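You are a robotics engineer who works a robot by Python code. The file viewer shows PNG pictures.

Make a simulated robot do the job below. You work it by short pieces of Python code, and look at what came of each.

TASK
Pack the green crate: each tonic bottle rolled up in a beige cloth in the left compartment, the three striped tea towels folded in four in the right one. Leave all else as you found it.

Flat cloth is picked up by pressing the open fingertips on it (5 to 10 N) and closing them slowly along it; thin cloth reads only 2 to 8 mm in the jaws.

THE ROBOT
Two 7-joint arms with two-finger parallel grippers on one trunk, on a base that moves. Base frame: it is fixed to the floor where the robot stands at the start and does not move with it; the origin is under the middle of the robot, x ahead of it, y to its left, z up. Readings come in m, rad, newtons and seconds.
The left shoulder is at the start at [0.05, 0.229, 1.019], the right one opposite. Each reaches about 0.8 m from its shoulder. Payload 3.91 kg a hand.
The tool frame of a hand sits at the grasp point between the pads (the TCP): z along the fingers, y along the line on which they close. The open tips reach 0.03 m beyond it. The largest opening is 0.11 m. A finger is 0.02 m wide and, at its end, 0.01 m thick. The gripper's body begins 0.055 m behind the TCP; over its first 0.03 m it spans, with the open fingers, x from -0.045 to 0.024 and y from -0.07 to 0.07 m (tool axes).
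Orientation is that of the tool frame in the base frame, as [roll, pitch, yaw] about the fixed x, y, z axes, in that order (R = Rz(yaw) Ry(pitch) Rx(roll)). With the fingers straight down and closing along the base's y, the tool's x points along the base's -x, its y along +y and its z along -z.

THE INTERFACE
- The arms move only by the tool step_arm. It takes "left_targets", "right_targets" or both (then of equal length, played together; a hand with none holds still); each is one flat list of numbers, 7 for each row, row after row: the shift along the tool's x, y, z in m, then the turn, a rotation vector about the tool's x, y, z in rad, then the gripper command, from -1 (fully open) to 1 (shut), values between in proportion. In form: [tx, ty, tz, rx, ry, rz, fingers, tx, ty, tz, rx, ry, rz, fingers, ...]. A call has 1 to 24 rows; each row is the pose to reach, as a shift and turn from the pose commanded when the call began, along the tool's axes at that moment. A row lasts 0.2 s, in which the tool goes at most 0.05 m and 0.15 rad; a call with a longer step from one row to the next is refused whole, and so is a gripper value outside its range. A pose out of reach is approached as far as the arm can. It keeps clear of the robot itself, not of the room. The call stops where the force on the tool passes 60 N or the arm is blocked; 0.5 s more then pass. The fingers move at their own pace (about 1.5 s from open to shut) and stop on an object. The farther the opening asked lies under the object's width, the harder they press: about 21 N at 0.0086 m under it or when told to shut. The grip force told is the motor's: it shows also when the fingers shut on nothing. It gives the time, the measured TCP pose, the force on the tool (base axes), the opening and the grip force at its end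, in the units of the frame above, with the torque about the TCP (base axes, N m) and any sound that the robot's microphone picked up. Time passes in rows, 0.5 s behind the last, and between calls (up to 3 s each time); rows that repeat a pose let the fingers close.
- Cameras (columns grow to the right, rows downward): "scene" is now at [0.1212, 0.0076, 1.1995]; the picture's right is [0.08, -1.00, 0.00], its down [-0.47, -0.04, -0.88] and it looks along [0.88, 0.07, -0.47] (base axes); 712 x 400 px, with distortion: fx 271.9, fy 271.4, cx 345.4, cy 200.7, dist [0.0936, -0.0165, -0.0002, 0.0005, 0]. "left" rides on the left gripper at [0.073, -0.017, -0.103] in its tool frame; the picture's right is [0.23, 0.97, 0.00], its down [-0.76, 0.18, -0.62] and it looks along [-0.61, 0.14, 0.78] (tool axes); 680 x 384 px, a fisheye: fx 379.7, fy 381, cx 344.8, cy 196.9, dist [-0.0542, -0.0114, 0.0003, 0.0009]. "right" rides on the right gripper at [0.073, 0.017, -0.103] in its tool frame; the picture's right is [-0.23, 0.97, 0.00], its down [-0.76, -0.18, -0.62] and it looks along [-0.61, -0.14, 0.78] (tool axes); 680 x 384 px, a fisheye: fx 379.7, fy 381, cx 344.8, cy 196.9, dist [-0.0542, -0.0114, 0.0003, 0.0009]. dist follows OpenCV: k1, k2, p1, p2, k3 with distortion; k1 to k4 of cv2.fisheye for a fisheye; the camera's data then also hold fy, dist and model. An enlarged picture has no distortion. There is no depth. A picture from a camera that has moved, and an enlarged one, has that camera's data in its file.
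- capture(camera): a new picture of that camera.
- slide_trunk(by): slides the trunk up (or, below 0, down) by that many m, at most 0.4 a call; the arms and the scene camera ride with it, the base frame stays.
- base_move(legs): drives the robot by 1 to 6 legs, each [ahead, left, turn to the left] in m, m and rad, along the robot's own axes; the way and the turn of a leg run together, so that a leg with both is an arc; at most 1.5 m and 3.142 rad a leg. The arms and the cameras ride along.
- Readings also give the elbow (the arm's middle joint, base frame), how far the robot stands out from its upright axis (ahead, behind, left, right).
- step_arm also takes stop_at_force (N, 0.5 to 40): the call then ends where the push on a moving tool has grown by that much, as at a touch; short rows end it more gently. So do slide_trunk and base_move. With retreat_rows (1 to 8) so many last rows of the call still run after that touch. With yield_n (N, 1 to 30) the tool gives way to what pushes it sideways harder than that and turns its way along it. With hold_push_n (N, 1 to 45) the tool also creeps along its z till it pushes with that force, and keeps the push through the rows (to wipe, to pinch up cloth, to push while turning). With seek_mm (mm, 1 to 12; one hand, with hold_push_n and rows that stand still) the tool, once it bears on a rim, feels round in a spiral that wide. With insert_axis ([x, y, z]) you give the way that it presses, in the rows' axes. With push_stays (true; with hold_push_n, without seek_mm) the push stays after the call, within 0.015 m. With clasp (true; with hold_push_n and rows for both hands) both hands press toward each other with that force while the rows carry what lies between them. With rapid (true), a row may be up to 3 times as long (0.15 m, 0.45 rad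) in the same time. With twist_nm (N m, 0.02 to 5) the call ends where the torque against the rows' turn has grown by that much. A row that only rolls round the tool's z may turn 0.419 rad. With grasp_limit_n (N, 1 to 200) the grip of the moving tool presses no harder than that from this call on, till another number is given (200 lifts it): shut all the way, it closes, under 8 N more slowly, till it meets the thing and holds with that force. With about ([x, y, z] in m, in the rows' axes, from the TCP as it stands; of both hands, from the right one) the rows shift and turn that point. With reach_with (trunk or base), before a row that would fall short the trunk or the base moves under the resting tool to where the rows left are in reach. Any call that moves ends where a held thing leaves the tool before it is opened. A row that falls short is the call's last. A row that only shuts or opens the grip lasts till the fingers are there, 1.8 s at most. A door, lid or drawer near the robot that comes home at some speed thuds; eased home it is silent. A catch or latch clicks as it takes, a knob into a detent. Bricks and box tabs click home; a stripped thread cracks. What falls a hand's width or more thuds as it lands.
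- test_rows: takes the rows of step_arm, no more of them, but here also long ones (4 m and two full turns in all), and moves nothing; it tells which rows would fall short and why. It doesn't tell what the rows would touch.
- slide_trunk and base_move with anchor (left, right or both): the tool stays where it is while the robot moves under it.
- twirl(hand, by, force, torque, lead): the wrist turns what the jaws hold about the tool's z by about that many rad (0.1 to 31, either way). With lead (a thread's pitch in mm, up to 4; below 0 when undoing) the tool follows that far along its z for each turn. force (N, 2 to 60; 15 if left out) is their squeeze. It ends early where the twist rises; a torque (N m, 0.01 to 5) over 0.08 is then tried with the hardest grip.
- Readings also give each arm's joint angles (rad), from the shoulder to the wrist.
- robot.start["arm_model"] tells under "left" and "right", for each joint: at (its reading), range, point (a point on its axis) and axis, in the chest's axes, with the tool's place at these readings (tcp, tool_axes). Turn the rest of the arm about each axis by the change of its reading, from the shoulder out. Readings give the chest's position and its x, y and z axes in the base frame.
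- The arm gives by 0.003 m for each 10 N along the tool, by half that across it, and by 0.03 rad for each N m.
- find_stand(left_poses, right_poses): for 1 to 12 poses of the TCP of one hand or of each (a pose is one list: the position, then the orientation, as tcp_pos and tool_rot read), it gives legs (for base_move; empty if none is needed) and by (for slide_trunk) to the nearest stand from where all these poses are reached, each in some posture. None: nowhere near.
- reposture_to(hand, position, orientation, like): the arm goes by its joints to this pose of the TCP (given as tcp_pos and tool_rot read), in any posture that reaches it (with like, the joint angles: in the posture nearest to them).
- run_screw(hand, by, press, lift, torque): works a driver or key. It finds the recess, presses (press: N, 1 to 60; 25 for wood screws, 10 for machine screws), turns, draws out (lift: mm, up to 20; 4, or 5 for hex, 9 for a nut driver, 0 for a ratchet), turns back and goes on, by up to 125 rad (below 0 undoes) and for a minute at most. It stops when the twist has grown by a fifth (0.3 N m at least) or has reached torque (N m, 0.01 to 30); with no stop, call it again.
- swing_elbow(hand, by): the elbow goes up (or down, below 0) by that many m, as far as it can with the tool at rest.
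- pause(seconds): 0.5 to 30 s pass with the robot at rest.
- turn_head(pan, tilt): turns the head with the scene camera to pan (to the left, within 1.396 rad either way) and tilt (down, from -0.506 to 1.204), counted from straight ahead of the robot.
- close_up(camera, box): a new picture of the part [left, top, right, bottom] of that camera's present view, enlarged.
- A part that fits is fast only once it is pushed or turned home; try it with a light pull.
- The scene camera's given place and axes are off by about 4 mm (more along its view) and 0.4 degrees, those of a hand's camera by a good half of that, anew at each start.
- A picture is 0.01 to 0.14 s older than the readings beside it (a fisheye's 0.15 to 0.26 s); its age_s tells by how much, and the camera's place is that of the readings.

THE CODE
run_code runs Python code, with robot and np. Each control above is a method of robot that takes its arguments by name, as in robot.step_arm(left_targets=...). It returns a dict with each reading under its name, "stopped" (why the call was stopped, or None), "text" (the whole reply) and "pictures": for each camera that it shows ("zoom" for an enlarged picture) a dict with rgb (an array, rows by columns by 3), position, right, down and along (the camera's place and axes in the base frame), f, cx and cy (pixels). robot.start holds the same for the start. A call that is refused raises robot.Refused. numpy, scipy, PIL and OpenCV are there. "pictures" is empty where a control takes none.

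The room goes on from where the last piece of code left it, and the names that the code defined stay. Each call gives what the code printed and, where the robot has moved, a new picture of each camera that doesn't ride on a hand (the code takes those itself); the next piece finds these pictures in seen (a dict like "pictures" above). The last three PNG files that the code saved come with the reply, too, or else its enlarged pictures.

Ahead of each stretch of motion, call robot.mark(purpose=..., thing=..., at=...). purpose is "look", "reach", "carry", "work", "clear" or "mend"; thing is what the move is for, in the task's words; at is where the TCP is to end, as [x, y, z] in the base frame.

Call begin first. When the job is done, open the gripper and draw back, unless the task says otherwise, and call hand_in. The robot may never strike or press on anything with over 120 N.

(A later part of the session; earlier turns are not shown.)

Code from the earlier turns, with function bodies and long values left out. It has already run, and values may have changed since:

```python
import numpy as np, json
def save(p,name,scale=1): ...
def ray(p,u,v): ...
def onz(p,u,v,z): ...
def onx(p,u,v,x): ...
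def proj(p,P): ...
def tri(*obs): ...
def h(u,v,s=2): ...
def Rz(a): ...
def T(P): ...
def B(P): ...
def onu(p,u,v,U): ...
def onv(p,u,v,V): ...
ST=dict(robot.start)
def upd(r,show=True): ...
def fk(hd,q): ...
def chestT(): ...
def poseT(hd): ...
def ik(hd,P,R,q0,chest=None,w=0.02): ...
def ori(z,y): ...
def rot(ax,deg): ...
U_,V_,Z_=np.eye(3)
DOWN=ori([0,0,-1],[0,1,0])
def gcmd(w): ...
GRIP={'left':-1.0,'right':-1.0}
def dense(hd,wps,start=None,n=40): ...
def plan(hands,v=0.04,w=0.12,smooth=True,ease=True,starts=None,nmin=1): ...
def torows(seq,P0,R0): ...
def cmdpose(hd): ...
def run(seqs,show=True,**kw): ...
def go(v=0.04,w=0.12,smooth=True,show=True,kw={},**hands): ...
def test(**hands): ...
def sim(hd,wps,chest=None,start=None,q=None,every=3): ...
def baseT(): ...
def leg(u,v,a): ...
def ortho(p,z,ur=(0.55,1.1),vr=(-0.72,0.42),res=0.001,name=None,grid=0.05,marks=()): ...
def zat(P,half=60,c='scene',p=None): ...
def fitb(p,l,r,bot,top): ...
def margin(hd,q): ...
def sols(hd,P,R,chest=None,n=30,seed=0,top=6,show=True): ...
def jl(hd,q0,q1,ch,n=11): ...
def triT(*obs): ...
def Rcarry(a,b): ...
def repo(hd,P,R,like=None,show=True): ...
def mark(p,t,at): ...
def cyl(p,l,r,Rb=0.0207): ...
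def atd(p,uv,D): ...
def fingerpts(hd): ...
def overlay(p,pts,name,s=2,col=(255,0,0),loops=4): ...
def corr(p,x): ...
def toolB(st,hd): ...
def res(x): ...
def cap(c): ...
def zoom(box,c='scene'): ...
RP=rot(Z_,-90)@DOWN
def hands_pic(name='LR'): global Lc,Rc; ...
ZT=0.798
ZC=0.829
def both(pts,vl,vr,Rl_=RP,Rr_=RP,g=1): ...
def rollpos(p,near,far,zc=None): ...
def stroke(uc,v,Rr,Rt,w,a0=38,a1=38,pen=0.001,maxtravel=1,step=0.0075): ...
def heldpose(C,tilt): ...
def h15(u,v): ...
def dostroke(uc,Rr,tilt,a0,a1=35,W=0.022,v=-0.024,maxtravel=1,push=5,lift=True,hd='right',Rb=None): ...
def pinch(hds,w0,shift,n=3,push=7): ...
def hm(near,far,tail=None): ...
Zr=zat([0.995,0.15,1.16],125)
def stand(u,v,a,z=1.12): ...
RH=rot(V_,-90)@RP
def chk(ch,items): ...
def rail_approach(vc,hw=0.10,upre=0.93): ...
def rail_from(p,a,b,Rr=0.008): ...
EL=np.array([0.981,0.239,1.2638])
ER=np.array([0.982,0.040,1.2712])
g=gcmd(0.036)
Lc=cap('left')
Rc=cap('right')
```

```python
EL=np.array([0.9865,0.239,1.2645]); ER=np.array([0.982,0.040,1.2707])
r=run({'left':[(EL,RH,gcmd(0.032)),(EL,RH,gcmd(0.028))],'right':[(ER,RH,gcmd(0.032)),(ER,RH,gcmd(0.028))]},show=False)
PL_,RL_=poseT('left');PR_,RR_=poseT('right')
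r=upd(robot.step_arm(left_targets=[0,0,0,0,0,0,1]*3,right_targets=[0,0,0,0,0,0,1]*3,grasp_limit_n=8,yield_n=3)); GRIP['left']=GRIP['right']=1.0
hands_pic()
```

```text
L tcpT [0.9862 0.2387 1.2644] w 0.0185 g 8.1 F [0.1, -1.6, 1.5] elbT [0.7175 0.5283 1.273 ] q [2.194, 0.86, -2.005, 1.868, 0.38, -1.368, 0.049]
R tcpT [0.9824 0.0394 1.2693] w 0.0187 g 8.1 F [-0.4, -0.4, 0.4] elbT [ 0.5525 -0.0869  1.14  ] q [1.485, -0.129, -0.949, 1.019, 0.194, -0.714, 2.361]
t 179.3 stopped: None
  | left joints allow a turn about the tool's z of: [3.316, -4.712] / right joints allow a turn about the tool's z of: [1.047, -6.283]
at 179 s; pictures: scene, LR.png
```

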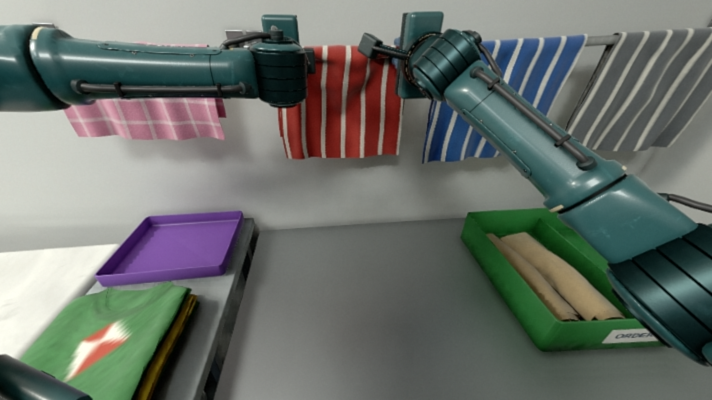

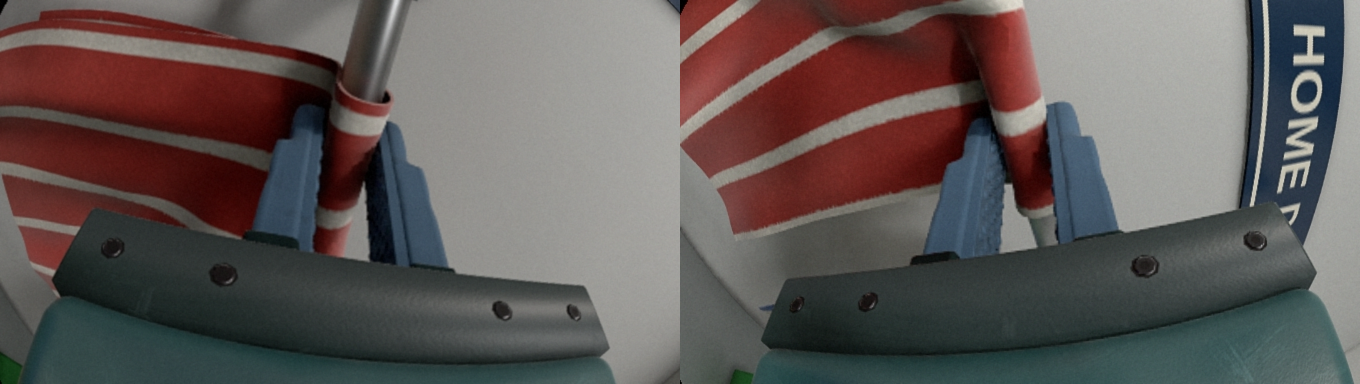

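```python
PL_,_=poseT('left');PR_,_=poseT('right')
mark('work','red striped tea towel',PR_-[0.03,0,0])
ds=np.arange(1,12)*0.0025
r=run({'left':[(PL_-[d,0,0],RH,1) for d in ds],'right':[(PR_-[d,0,0],RH,1) for d in ds]},stop_at_force=16)
hands_pic()
```

```text
L tcpT [0.9594 0.2393 1.2647] w 0.0024 g 18.9 F [0.7, -1.7, 1.4] elbT [0.7151 0.534  1.2741] q [2.208, 0.876, -1.988, 1.963, 0.384, -1.456, 0.061]
R tcpT [0.9548 0.0387 1.2706] w 0.0081 g 7.7 F [0.7, -0.6, 0.0] elbT [ 0.5459 -0.1053  1.125 ] q [1.436, -0.065, -0.932, 1.204, 0.183, -0.822, 2.372]
t 182.0 stopped: None
  | left joints allow a turn about the tool's z of: [3.316, -4.712] / right joints allow a turn about the tool's z of: [1.222, -6.283]
at 183 s; pictures: scene, LR.png
```

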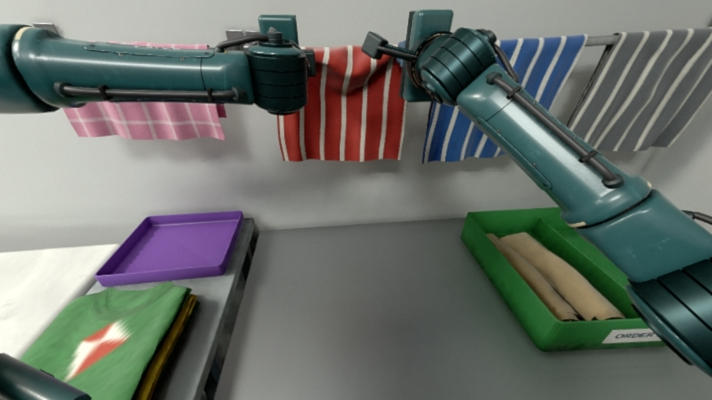

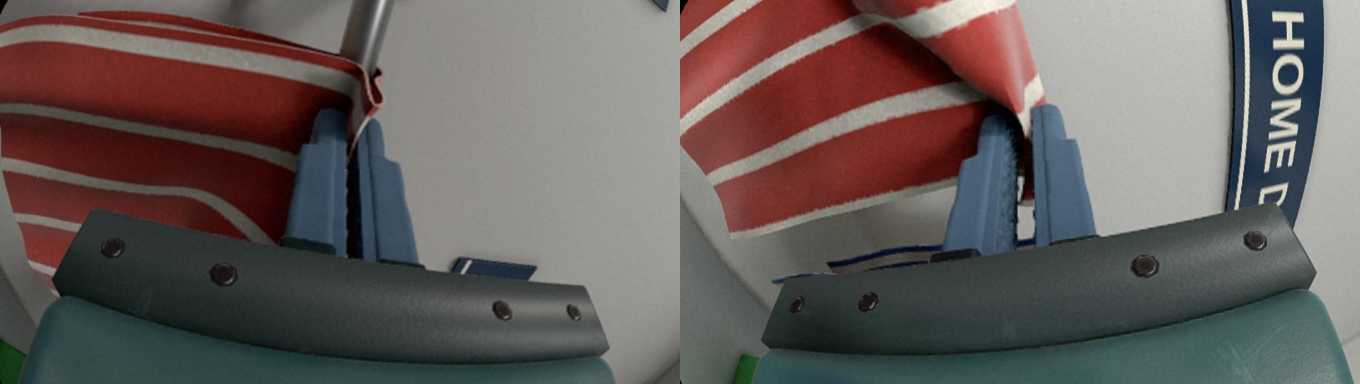

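```python
def RT(t): return rot(V_,-t)@RP
def pair(pts,hw=0.1,dzl=0,dzr=0,g=1):
    return dict(left=[([u,v+hw,z+dzl],RT(t),g) for u,v,z,t in pts],right=[([u,v-hw,z+dzr],RT(t),g) for u,v,z,t in pts])
hands=pair([(0.925,0.139,1.29,88),(0.86,0.137,1.32,78),(0.785,0.125,1.325,62),(0.77,0.09,1.27,52)],0.1005,-0.003,0.003)
t=test(**hands)
mark('carry','red striped tea towel',[0.64,-0.1,0.835])
if 'every row' in t['text']: r=go(v=0.025,kw=dict(grasp_limit_n=200),**hands)
S=cap('scene'); save(S,'S',2); hands_pic()
```

```text
TEST: every row is in reach
L tcpT [0.7696 0.1904 1.2673] w 0.0024 g 21.2 F [0.3, -0.3, -0.4] elbT [0.6742 0.485  1.3631] q [2.498, 0.623, -1.761, 2.03, 1.497, -1.765, 0.131]
R tcpT [ 0.7703 -0.0112  1.2728] w 0.0077 g 7.1 F [0.2, -0.7, 0.4] elbT [ 0.5086 -0.1801  1.1669] q [1.56, 0.195, -0.731, 1.686, 0.902, -1.772, 2.22]
t 185.7 stopped: None
  | left joints allow a turn about the tool's z of: [3.142, -2.793] / right joints allow a turn about the tool's z of: [1.047, -5.411]
at 187 s; pictures: scene, S.png, LR.png
```

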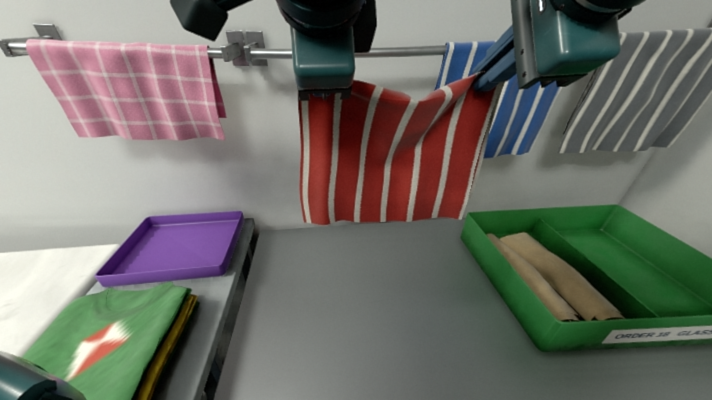

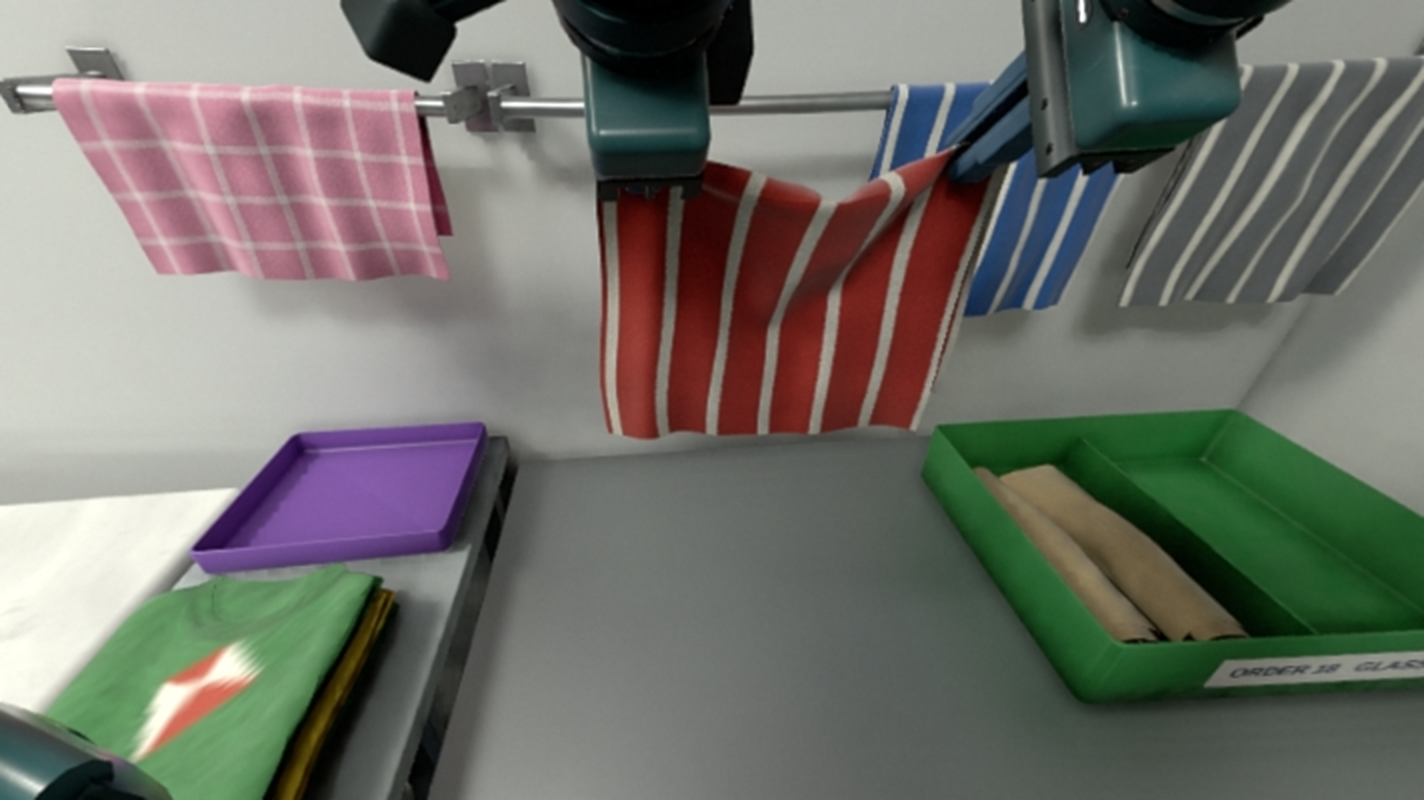

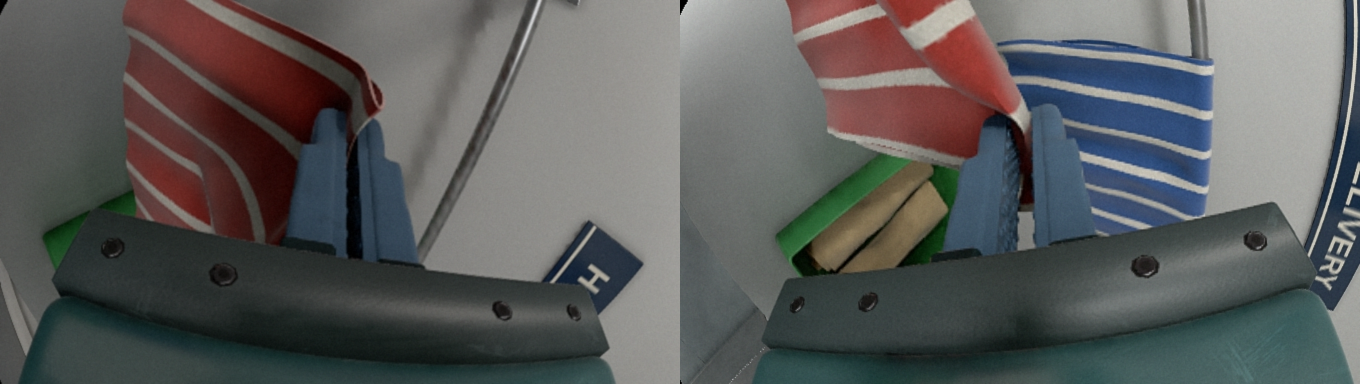

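```python
print('hem',onu(S,*h(765,433),0.80),'tips z',poseT('right')[0][2]-0.018)
def tips(u,z,t,v=0.0): return (u-0.03*np.sin(np.radians(t)),v,z+0.03*np.cos(np.radians(t)),t)
VT=0.0; HW=0.1045
h1=pair([tips(0.84,1.14,42,0.035),tips(0.885,1.035,35,VT),tips(0.862,1.0,35,VT),tips(0.79,0.935,35,VT),tips(0.72,0.865,35,VT),tips(0.678,0.818,35,VT),tips(0.658,0.8085,35,VT)],HW)
t=test(**h1)
if 'every row' in t['text']: r=go(v=0.027,**h1)
S=cap('scene'); _=ortho(S,ZT,name='O',vr=(-0.3,0.3),ur=(0.56,1.0),res=0.0006); hands_pic()
```

```text
hem [0.8    0.0961 1.0398] tips z 1.2548
TEST: every row is in reach
L tcpT [0.6386 0.1056 0.8335] w 0.0024 g 21.5 F [0.4, 0.1, -0.3] elbT [0.7328 0.2664 1.1429] q [1.571, 0.035, -2.159, 2.044, 0.951, -1.576, 1.058]
R tcpT [ 0.6406 -0.1045  0.8331] w 0.0077 g 6.3 F [0.5, -0.6, 0.1] elbT [ 0.2711 -0.2522  0.9702] q [0.548, 0.826, -0.962, 2.096, 0.569, -1.166, 2.189]
t 192.3 stopped: None
  | left joints allow a turn about the tool's z of: [3.316, -2.443] / right joints allow a turn about the tool's z of: [1.745, -6.283]
at 192 s; pictures: scene, O.png, LR.png
```

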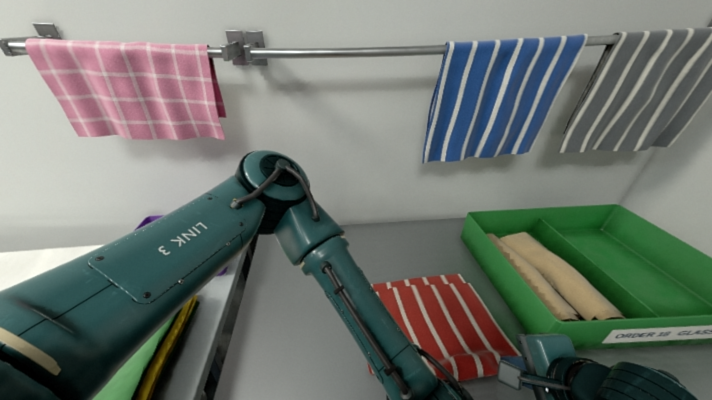

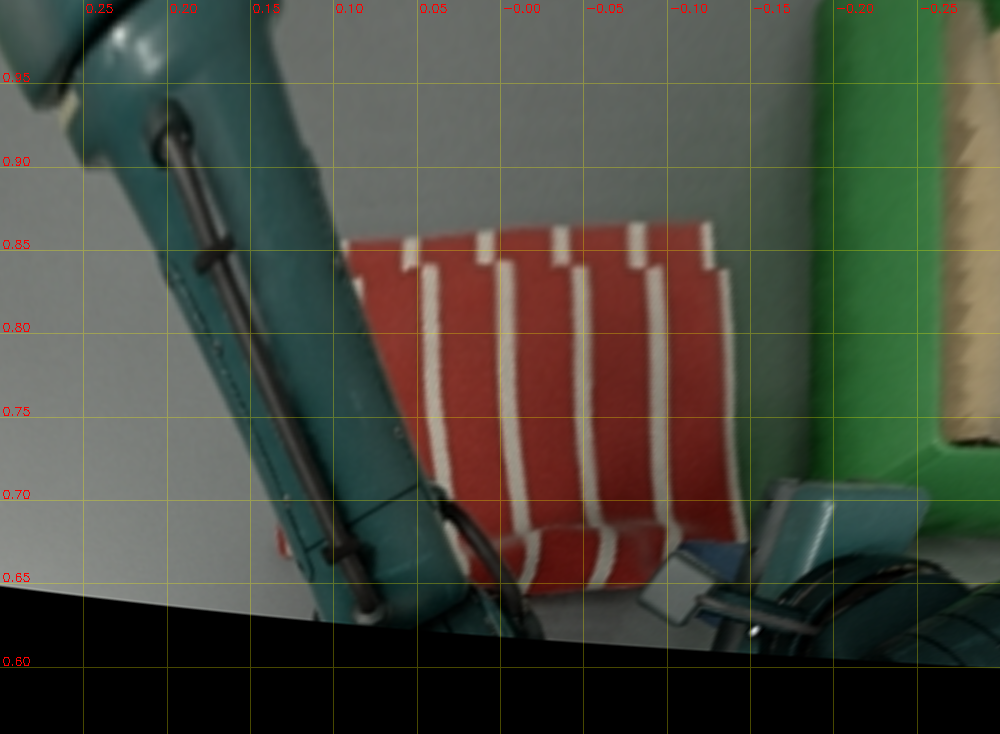

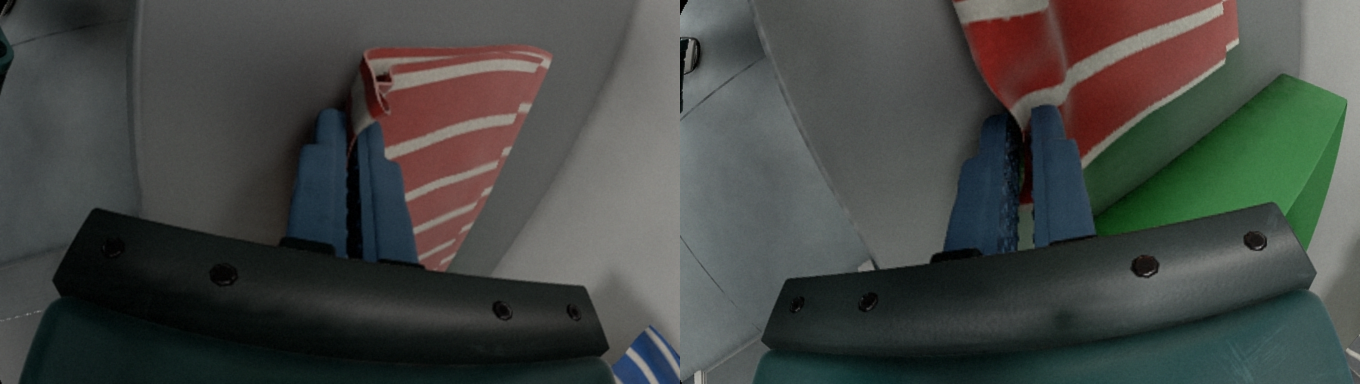

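```python
def release_back(t=35):
    sq={}
    for hd in('left','right'):
        P,R=poseT(hd); R=RT(t); y=R[:,1]
        sq[hd]=[(P+0.005*y,R,gcmd(0.014)),(P+0.012*y+[-0.004,0,0],R,gcmd(0.028)),(P+0.013*y+[-0.018,0,0],R,gcmd(0.03)),(P+0.013*y+[-0.034,0,0.003],R,gcmd(0.03)),(P+0.013*y+[-0.046,0,0.018],R,gcmd(0.03)),(P+0.013*y+[-0.048,0,0.04],R,gcmd(0.034))]
    return sq
sq=release_back()
st={hd:sq[hd][-1][:2] for hd in sq}; GRIP['left']=GRIP['right']=gcmd(0.034)
nx=dict(left=[([0.64,0.125,0.93],rot(Z_,15)@RT(22),gcmd(0.04)),([0.76,0.13,0.95],rot(Z_,60)@RP,gcmd(0.04))],right=[([0.61,-0.11,0.93],rot(Z_,15)@RT(22),gcmd(0.04)),([0.62,-0.12,0.95],rot(Z_,60)@RP,gcmd(0.04))])
s2=plan(nx,starts=st)
full={hd:sq[hd]+s2[hd] for hd in sq}
t=test(**{hd:[full[hd][i] for i in range(1,len(full[hd]),2)] for hd in full})
mark('clear','red striped tea towel',[0.62,-0.12,0.95])
if 'every row' in t['text']:
    r=run(full)
    mark('look','red striped tea towel',poseT('right')[0])
    r=upd(robot.turn_head(pan=0.0,tilt=0.9),False)
S=cap('scene'); _=ortho(S,ZT,name='O',vr=(-0.3,0.3),ur=(0.56,1.0),res=0.0006); hands_pic()
```

```text
TEST: every row is in reach
L tcpT [0.76   0.1299 0.9505] w 0.0394 g 0.0 F [0.1, 0.1, 0.0] elbT [0.7666 0.4294 1.1639] q [1.618, 0.59, -1.672, 1.791, 1.597, -1.491, 1.129]
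R tcpT [ 0.62   -0.1196  0.9501] w 0.0387 g 0.1 F [-0.3, -0.3, 0.5] elbT [ 0.3722 -0.2797  1.078 ] q [1.222, 0.745, -1.182, 1.916, 1.372, -1.785, 1.169]
t 196.4 stopped: None
  | left joints allow a turn about the tool's z of: [4.014, -1.745] / right joints allow a turn about the tool's z of: [1.92, -4.189]
at 198 s; pictures: scene, O.png, LR.png
```

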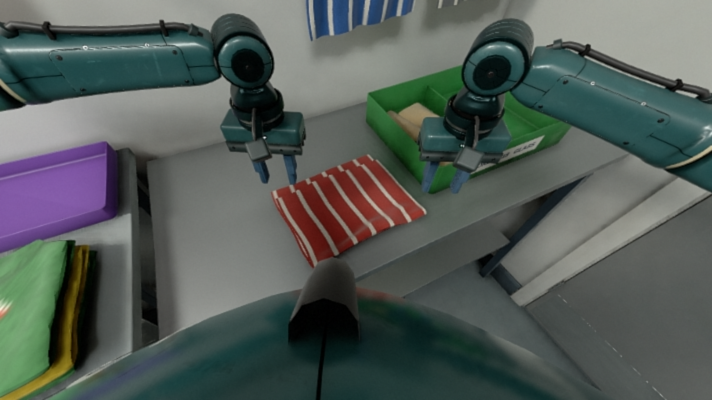

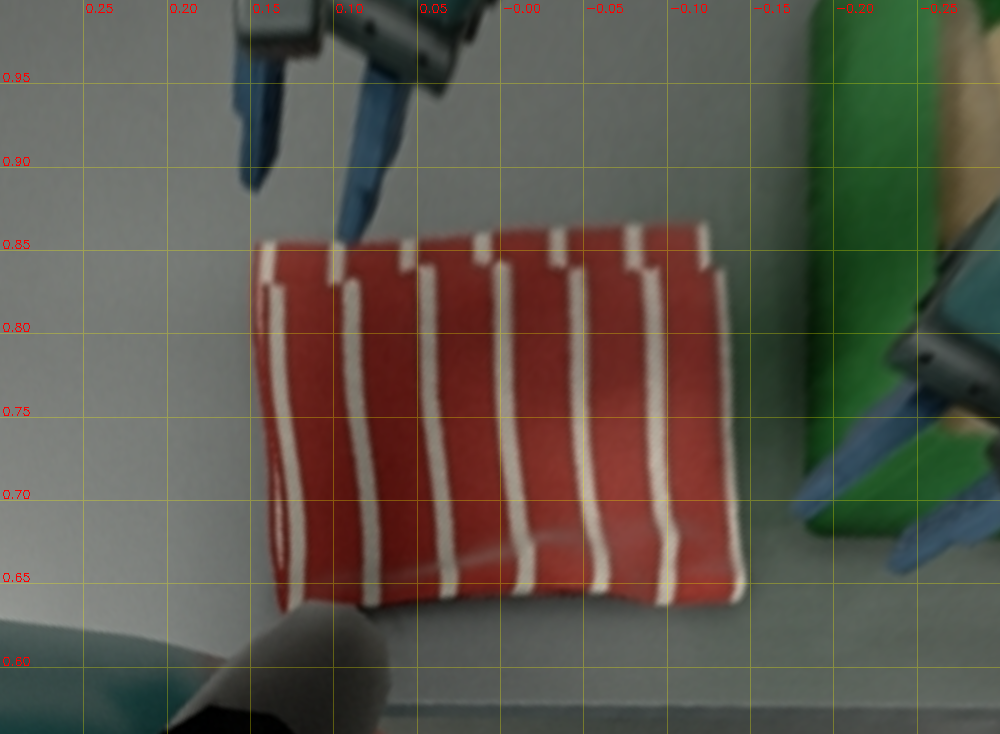

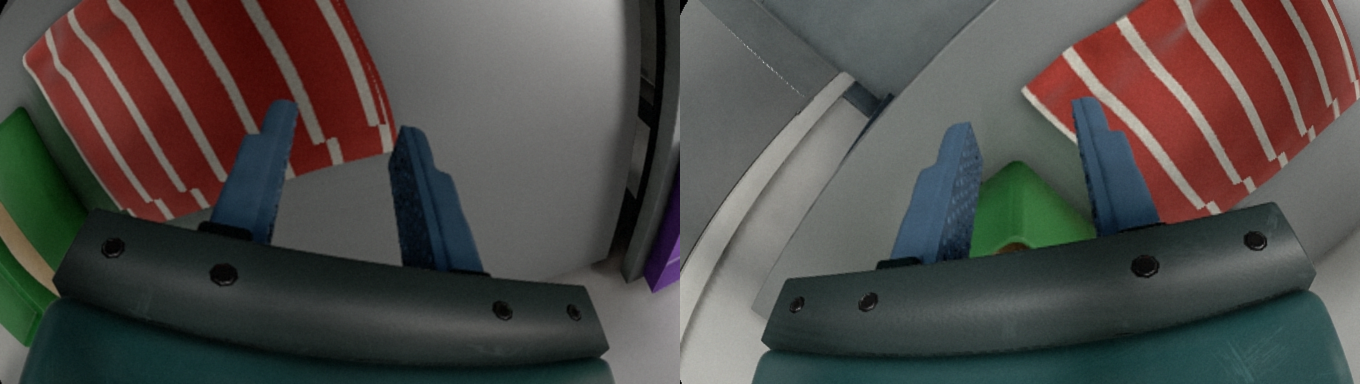

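```python
def pz(p,uvs,z=None): return np.array([T(onz(p,u,v,ZT+0.002 if z is None else z)) for u,v in uvs])
print('left cam: stripe ends',pz(Lc,[(375,125),(321,142),(187,190),(25,60),(392,152)]))
print('right cam',pz(Rc,[(342,90),(390,50),(444,20),(524,206),(557,182),(597,160)]))
Rq=rot(Z_,3)@DOWN
PF=np.array([0.835,0.005,ZC+0.002]); PN=np.array([0.663,-0.006,ZC+0.002]); W0=0.04
hands=dict(left=[(PF+[-0.01,0.03,0.07],Rq,gcmd(W0)),(PF+[0,0,0.016],Rq,gcmd(W0))],right=[(PN+[-0.015,-0.03,0.07],Rq,gcmd(W0)),(PN+[0,0,0.016],Rq,gcmd(W0))])
t=test(**{hd:hands[hd]+[(hands[hd][-1][0]-[0,0,0.016],Rq),(hands[hd][-1][0]+[0,0,0.2],Rq)] for hd in hands})
```

```text
left cam: stripe ends [[ 0.8234  0.1339  0.8   ]
 [ 0.8255  0.0904  0.8   ]
 [ 0.8327 -0.0415  0.8   ]
 [ 0.6368 -0.1461  0.8   ]
 [ 0.8503  0.1406  0.8   ]]
right cam [[ 0.6419 -0.1424  0.8   ]
 [ 0.6419 -0.0972  0.8   ]
 [ 0.6489 -0.0539  0.8   ]
 [ 0.8398 -0.0905  0.8   ]
 [ 0.8386 -0.0496  0.8   ]
 [ 0.8475 -0.0006  0.8   ]]
TEST: every row is in reach
at 198 s; pictures: scene
```

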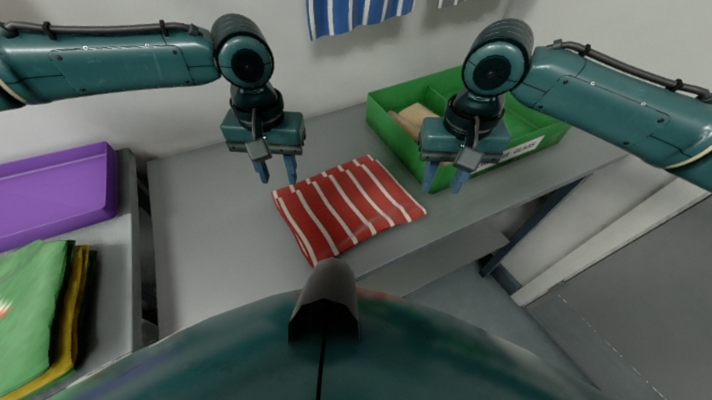

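```python
PF=np.array([0.831,0.005,ZC+0.002]); PN=np.array([0.661,-0.006,ZC+0.002])
hands=dict(left=[(PF+[-0.005,0.04,0.07],Rq,gcmd(W0)),(PF+[0,0,0.018],Rq,gcmd(W0))],right=[(PN+[-0.015,-0.035,0.07],Rq,gcmd(W0)),(PN+[0,0,0.018],Rq,gcmd(W0))])
mark('reach','red striped tea towel, middle line',PN)
r=go(v=0.035,**hands)
Lc=cap('left');Rc=cap('right'); save(Lc,'Lc',1.5); save(Rc,'Rc',1.5)
```

```text
L tcpT [0.8309 0.0052 0.8482] w 0.0394 g 0.0 F [-0.2, 0.2, 0.1] elbT [0.7359 0.2829 1.103 ] q [1.414, 0.099, -1.709, 0.935, 1.536, -1.356, 1.367]
R tcpT [ 0.6609 -0.006   0.8488] w 0.0387 g 0.1 F [-0.6, -0.3, 0.3] elbT [ 0.4437 -0.2138  1.028 ] q [1.112, 0.41, -1.386, 1.745, 1.157, -1.634, 0.768]
t 199.7 stopped: None
  | left joints allow a turn about the tool's z of: [4.363, -1.571] / right joints allow a turn about the tool's z of: [2.443, -3.84]
at 200 s; pictures: scene, Lc.png, Rc.png
```

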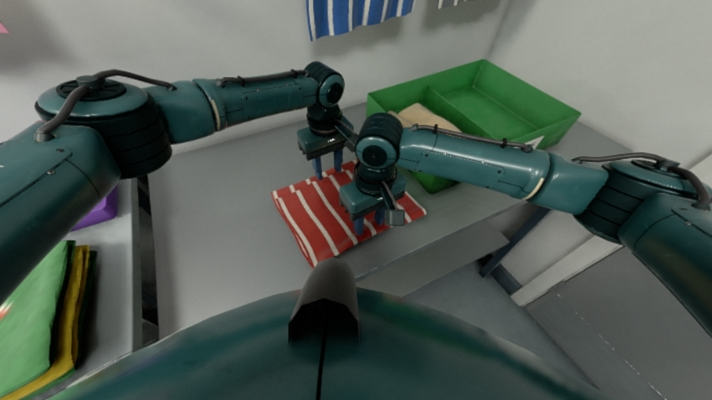

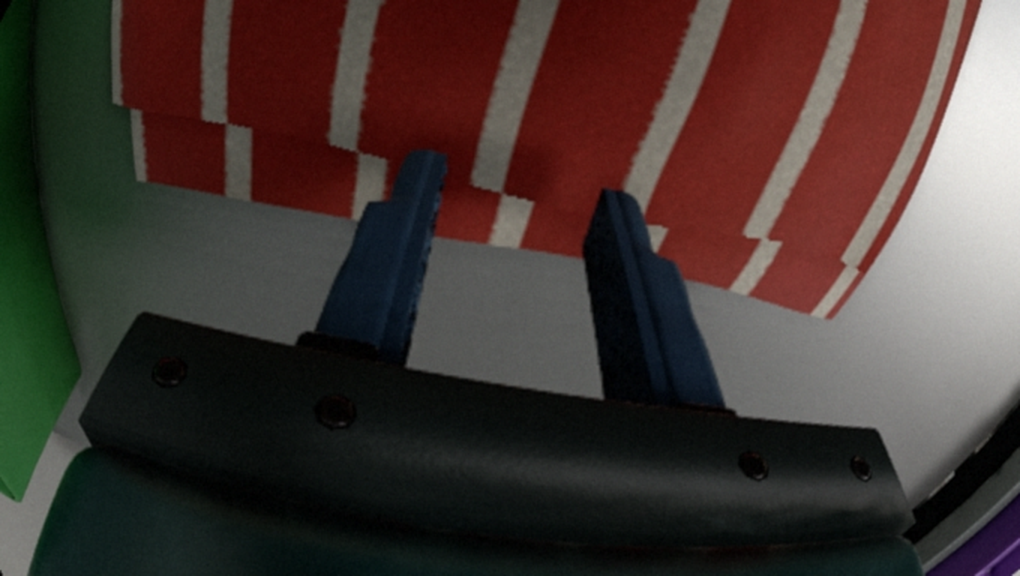

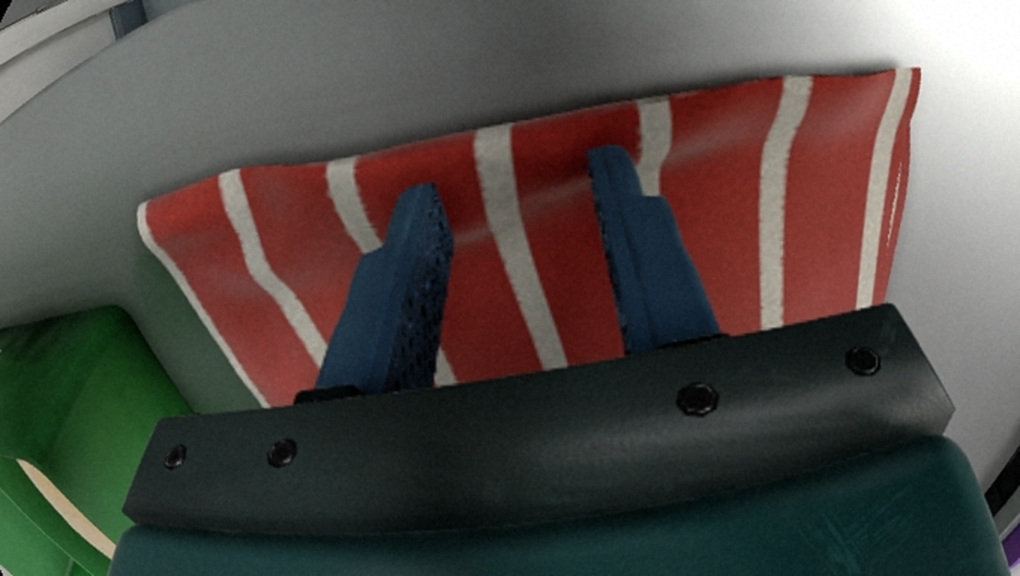

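```python
a=pz(Lc,np.array([(113,104),(858,265),(136,181),(830,319),(487,188),(505,246)])/1.5); print(a)
b=pz(Rc,np.array([(138,208),(920,68),(495,128)])/1.5,ZT+0.004); print(b)
PF=np.array([a[4,0]-0.006,a[:4,1].mean(),0.835]); PN=np.array([0.660,b[:2,1].mean(),0.835]); print(PF,PN)
if abs(PF[0]-0.831)<0.008 and abs(PF[1]-0.005)<0.012 and abs(PN[1]+0.006)<0.012:
    Pl0,_=poseT('left');Pr0,_=poseT('right'); g=gcmd(W0)
    r=run({'left':[((Pl0+PF)/2,Rq,g)]+[(PF,Rq,g)]*4,'right':[((Pr0+PN)/2,Rq,g)]+[(PN,Rq,g)]*4},hold_push_n=8)
    if min(ST['left_wrist_force'][2],ST['right_wrist_force'][2])>4:
        r=pinch(['left','right'],W0,dict(left=0*U_,right=0*U_),n=5,push=8)
Lc=cap('left');Rc=cap('right'); save(Lc,'Lc',1.5); save(Rc,'Rc',1.5)
```

```text
[[ 0.8346 -0.1357  0.8   ]
 [ 0.8256  0.137   0.8   ]
 [ 0.8636 -0.1259  0.8   ]
 [ 0.8522  0.1411  0.8   ]
 [ 0.8389 -0.002   0.8   ]
 [ 0.8574  0.0086  0.8   ]]
[[ 0.6434 -0.142   0.802 ]
 [ 0.6354  0.1317  0.802 ]
 [ 0.6464 -0.0095  0.802 ]]
[0.8329 0.0041 0.835 ] [ 0.66   -0.0051  0.835 ]
L tcpT [0.8329 0.0038 0.8307] w 0.0394 g 0.0 F [-0.2, 1.7, 9.8] elbT [0.7311 0.2777 1.0922] q [1.379, 0.077, -1.71, 0.881, 1.517, -1.328, 1.339]
R tcpT [ 0.6595 -0.0058  0.8296] w 0.0387 g 0.5 F [-1.2, -0.4, 8.6] elbT [ 0.4401 -0.2112  1.0201] q [1.08, 0.407, -1.407, 1.723, 1.117, -1.599, 0.757]
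t 200.8 stopped: None
  | left joints allow a turn about the tool's z of: [4.189, -1.571] / right joints allow a turn about the tool's z of: [2.618, -3.84]
L tcpT [0.8328 0.0029 0.8311] w 0.0051 g 3.2 F [-0.7, 0.3, 7.6] elbT [0.7311 0.2777 1.0922] q [1.377, 0.077, -1.707, 0.883, 1.511, -1.328, 1.339]
R tcpT [ 0.6595 -0.0056  0.8296] w 0.0042 g 1.9 F [0.6, -1.3, 8.1] elbT [ 0.4412 -0.2103  1.019 ] q [1.08, 0.407, -1.405, 1.724, 1.114, -1.602, 0.763]
t 208.2 stopped: None
  | left joints allow a turn about the tool's z of: [4.189, -1.571] / right joints allow a turn about the tool's z of: [2.618, -3.84]
at 208 s; pictures: scene, Lc.png, Rc.png
```

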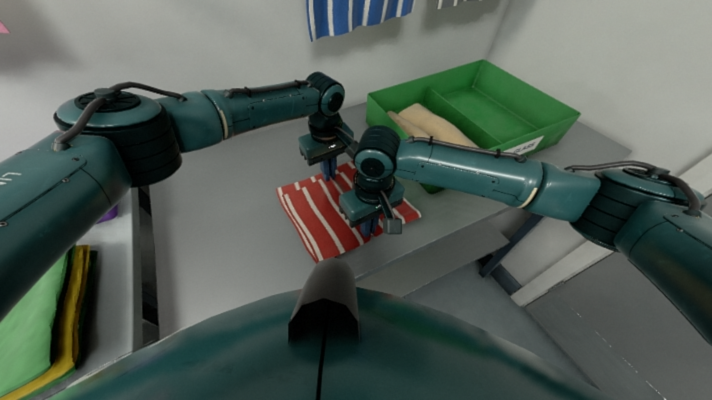

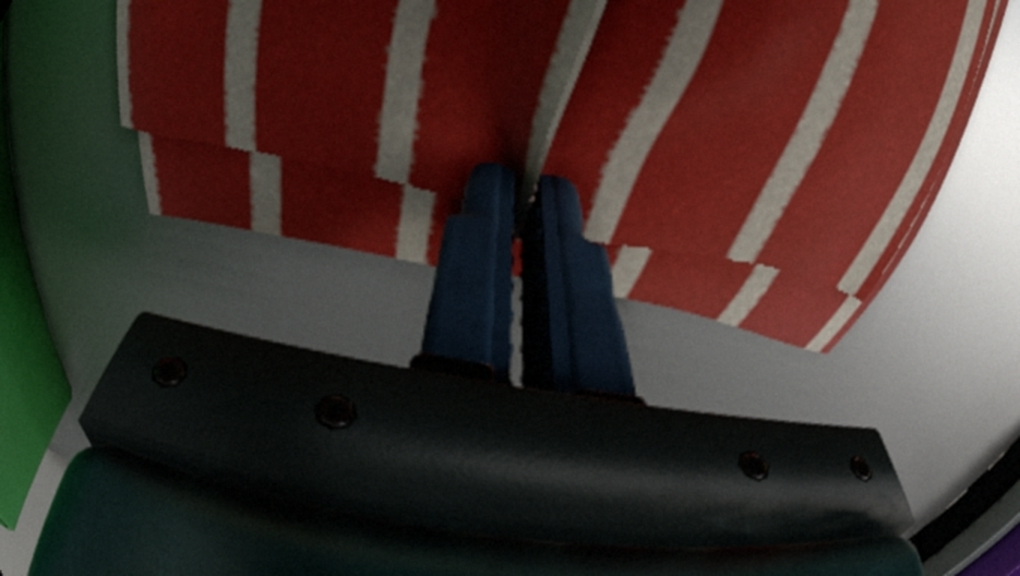

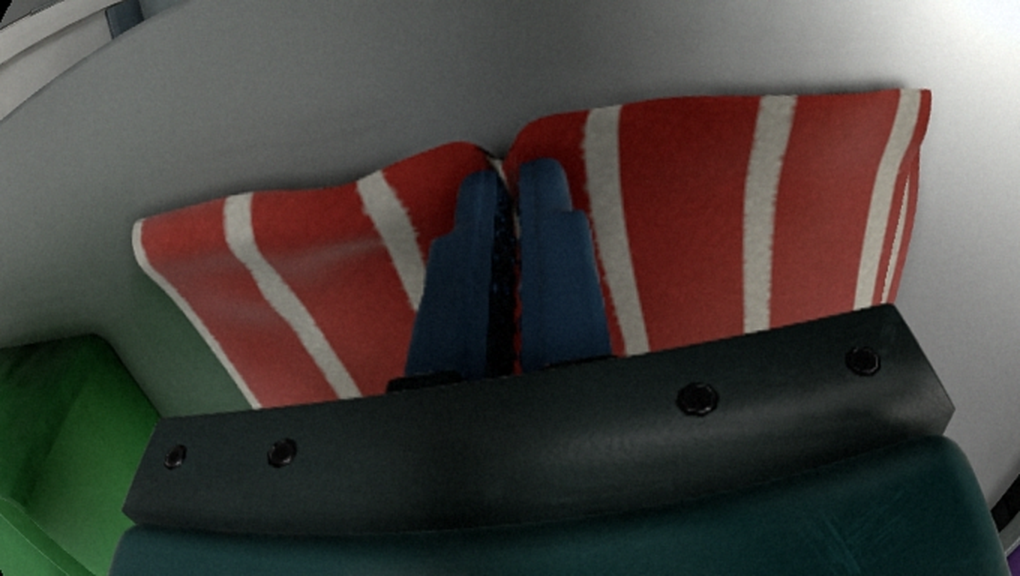

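```python
def lift4(zt=1.02):
    sq={}
    for hd in('left','right'):
        P,R=poseT(hd); dz=[0.002,0.004,0.008,0.018,0.035,0.055,0.078,0.1,0.122,0.145,0.168,zt-P[2]-0.006,zt-P[2]]
        s=1 if hd=='left' else -1
        sq[hd]=[(P+[s*0.0015*min(1,d/0.05),0,d],Rq,1) for d in dz]
    return run(sq)
mark('work','red striped tea towel',[0.66,-0.006,1.03])
r=lift4(1.03)
Z=zat([0.75,0,0.93],130); save(Z,'Z',2); hands_pic()
```

```text
L tcpT [0.8352 0.0041 1.0267] w 0.0029 g 20.6 F [-2.6, -0.3, 0.1] elbT [0.741  0.2883 1.191 ] q [1.693, 0.12, -1.574, 0.972, 1.669, -1.651, 1.365]
R tcpT [ 0.6597 -0.0065  1.0267] w 0.0022 g 20.9 F [2.1, 0.1, 0.3] elbT [ 0.4656 -0.2298  1.1632] q [1.59, 0.428, -1.393, 1.798, 1.635, -1.747, 0.867]
t 211.2 stopped: None
  | left joints allow a turn about the tool's z of: [4.363, -1.571] / right joints allow a turn about the tool's z of: [2.094, -3.84]
at 214 s; pictures: scene, Z.png, LR.png
```

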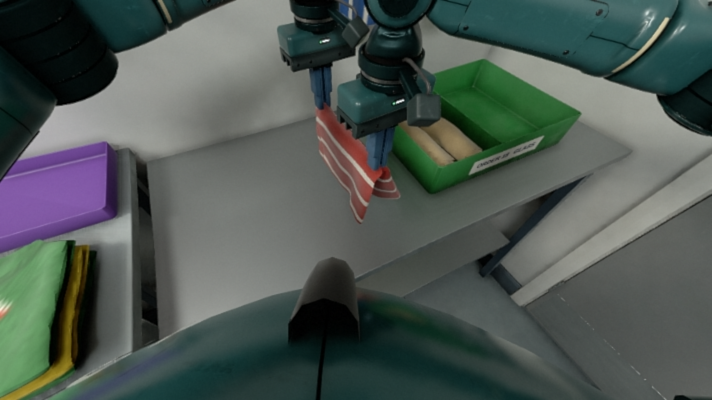

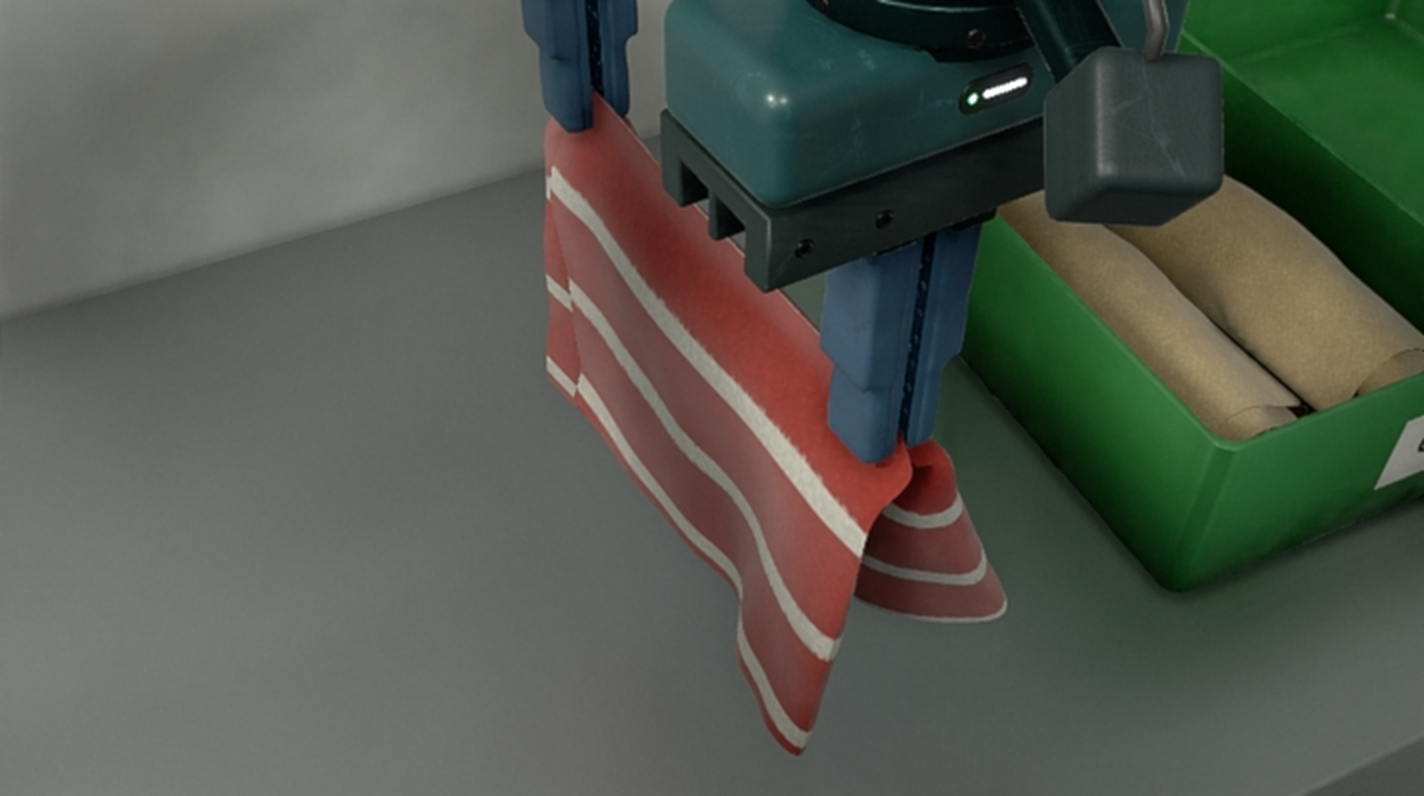

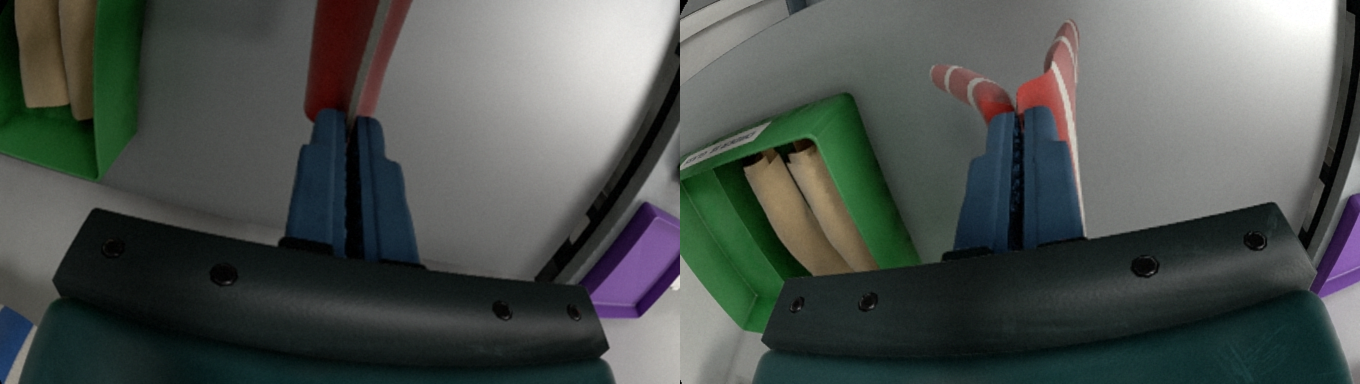

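```python
print('corners',pz(Rc,[(252,70),(392,22)],0.885),triT((Rc,252,70),(Z,*h(1005,608))),triT((Rc,392,22),(Z,*h(800,755))))
mark('carry','red striped tea towel',[0.728,-0.44,0.84])
Pl0,_=poseT('left');Pr0,_=poseT('right')
Rq=DOWN; vm=(Pl0[1]+Pr0[1])/2
r=go(v=0.02,show=False,left=[([0.8335,vm,1.062],Rq,1)],right=[([0.660,vm,1.062],Rq,1)])
r=upd(robot.base_move(legs=[leg(0.265,0.26,np.radians(-45))],anchor='both')); print(baseT())
```

```text
corners [[ 0.6581 -0.0702  0.885 ]
 [ 0.642   0.028   0.885 ]] (array([ 0.6632, -0.0758,  0.8668]), [0.0, 0.0]) (array([0.6409, 0.0264, 0.8735]), [0.0043, 0.0043])
L tcpT [ 0.8348 -0.0001  1.0607] w 0.0029 g 20.6 F [-0.7, 0.0, -0.1] elbT [0.7568 0.2861 1.204 ] q [1.751, 0.524, -1.571, 1.103, 1.669, -1.721, 1.372]
R tcpT [ 0.6602 -0.0003  1.0615] w 0.0022 g 21.1 F [0.2, -0.1, 0.2] elbT [ 0.3895 -0.1207  1.199 ] q [1.709, -0.091, -1.429, 1.162, 1.655, -1.742, 0.485]
t 219.0 stopped: None
(np.float64(0.2689233034932664), np.float64(0.2575127702430863), -0.785)
at 219 s; pictures: scene
```

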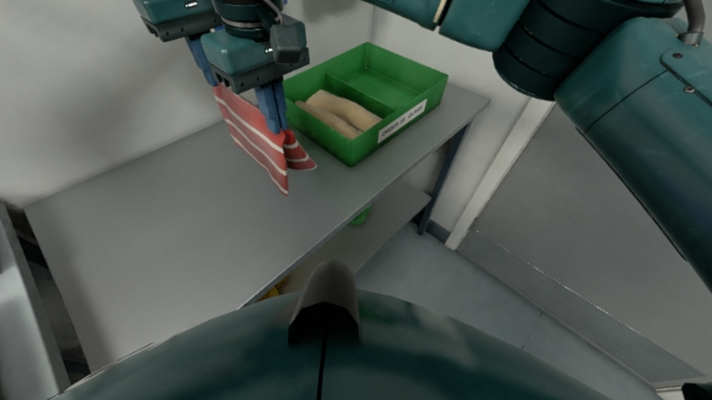

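```python
r=upd(robot.base_move(legs=[leg(0.325,-0.19,np.radians(-45))])); print(baseT())
S=cap('scene'); save(S,'S',2); hands_pic()
```

```text
L tcpT [ 0.8868 -0.4199  1.0607] w 0.0029 g 21.5 F [-0.7, 0.0, -0.3] elbT [ 0.8106 -0.1327  1.2041] q [1.751, 0.524, -1.569, 1.103, 1.667, -1.721, 1.372]
R tcpT [ 0.7123 -0.4186  1.0615] w 0.0022 g 20.7 F [0.1, -0.2, 0.1] elbT [ 0.4406 -0.5373  1.1991] q [1.709, -0.091, -1.429, 1.162, 1.655, -1.742, 0.485]
t 227.2 stopped: stopped in leg 1: the robot was blocked (the scanner: something stands in the base's way); the commanded pose is now the measured one
  | stops so far: 1 / stopped in leg 1: the robot was blocked (the scanner: something stands in the base's way); the commanded pose is now the measured one
(np.float64(0.3250258570341437), np.float64(-0.15718931980010728), -0.794)
at 227 s; pictures: scene, S.png, LR.png
```

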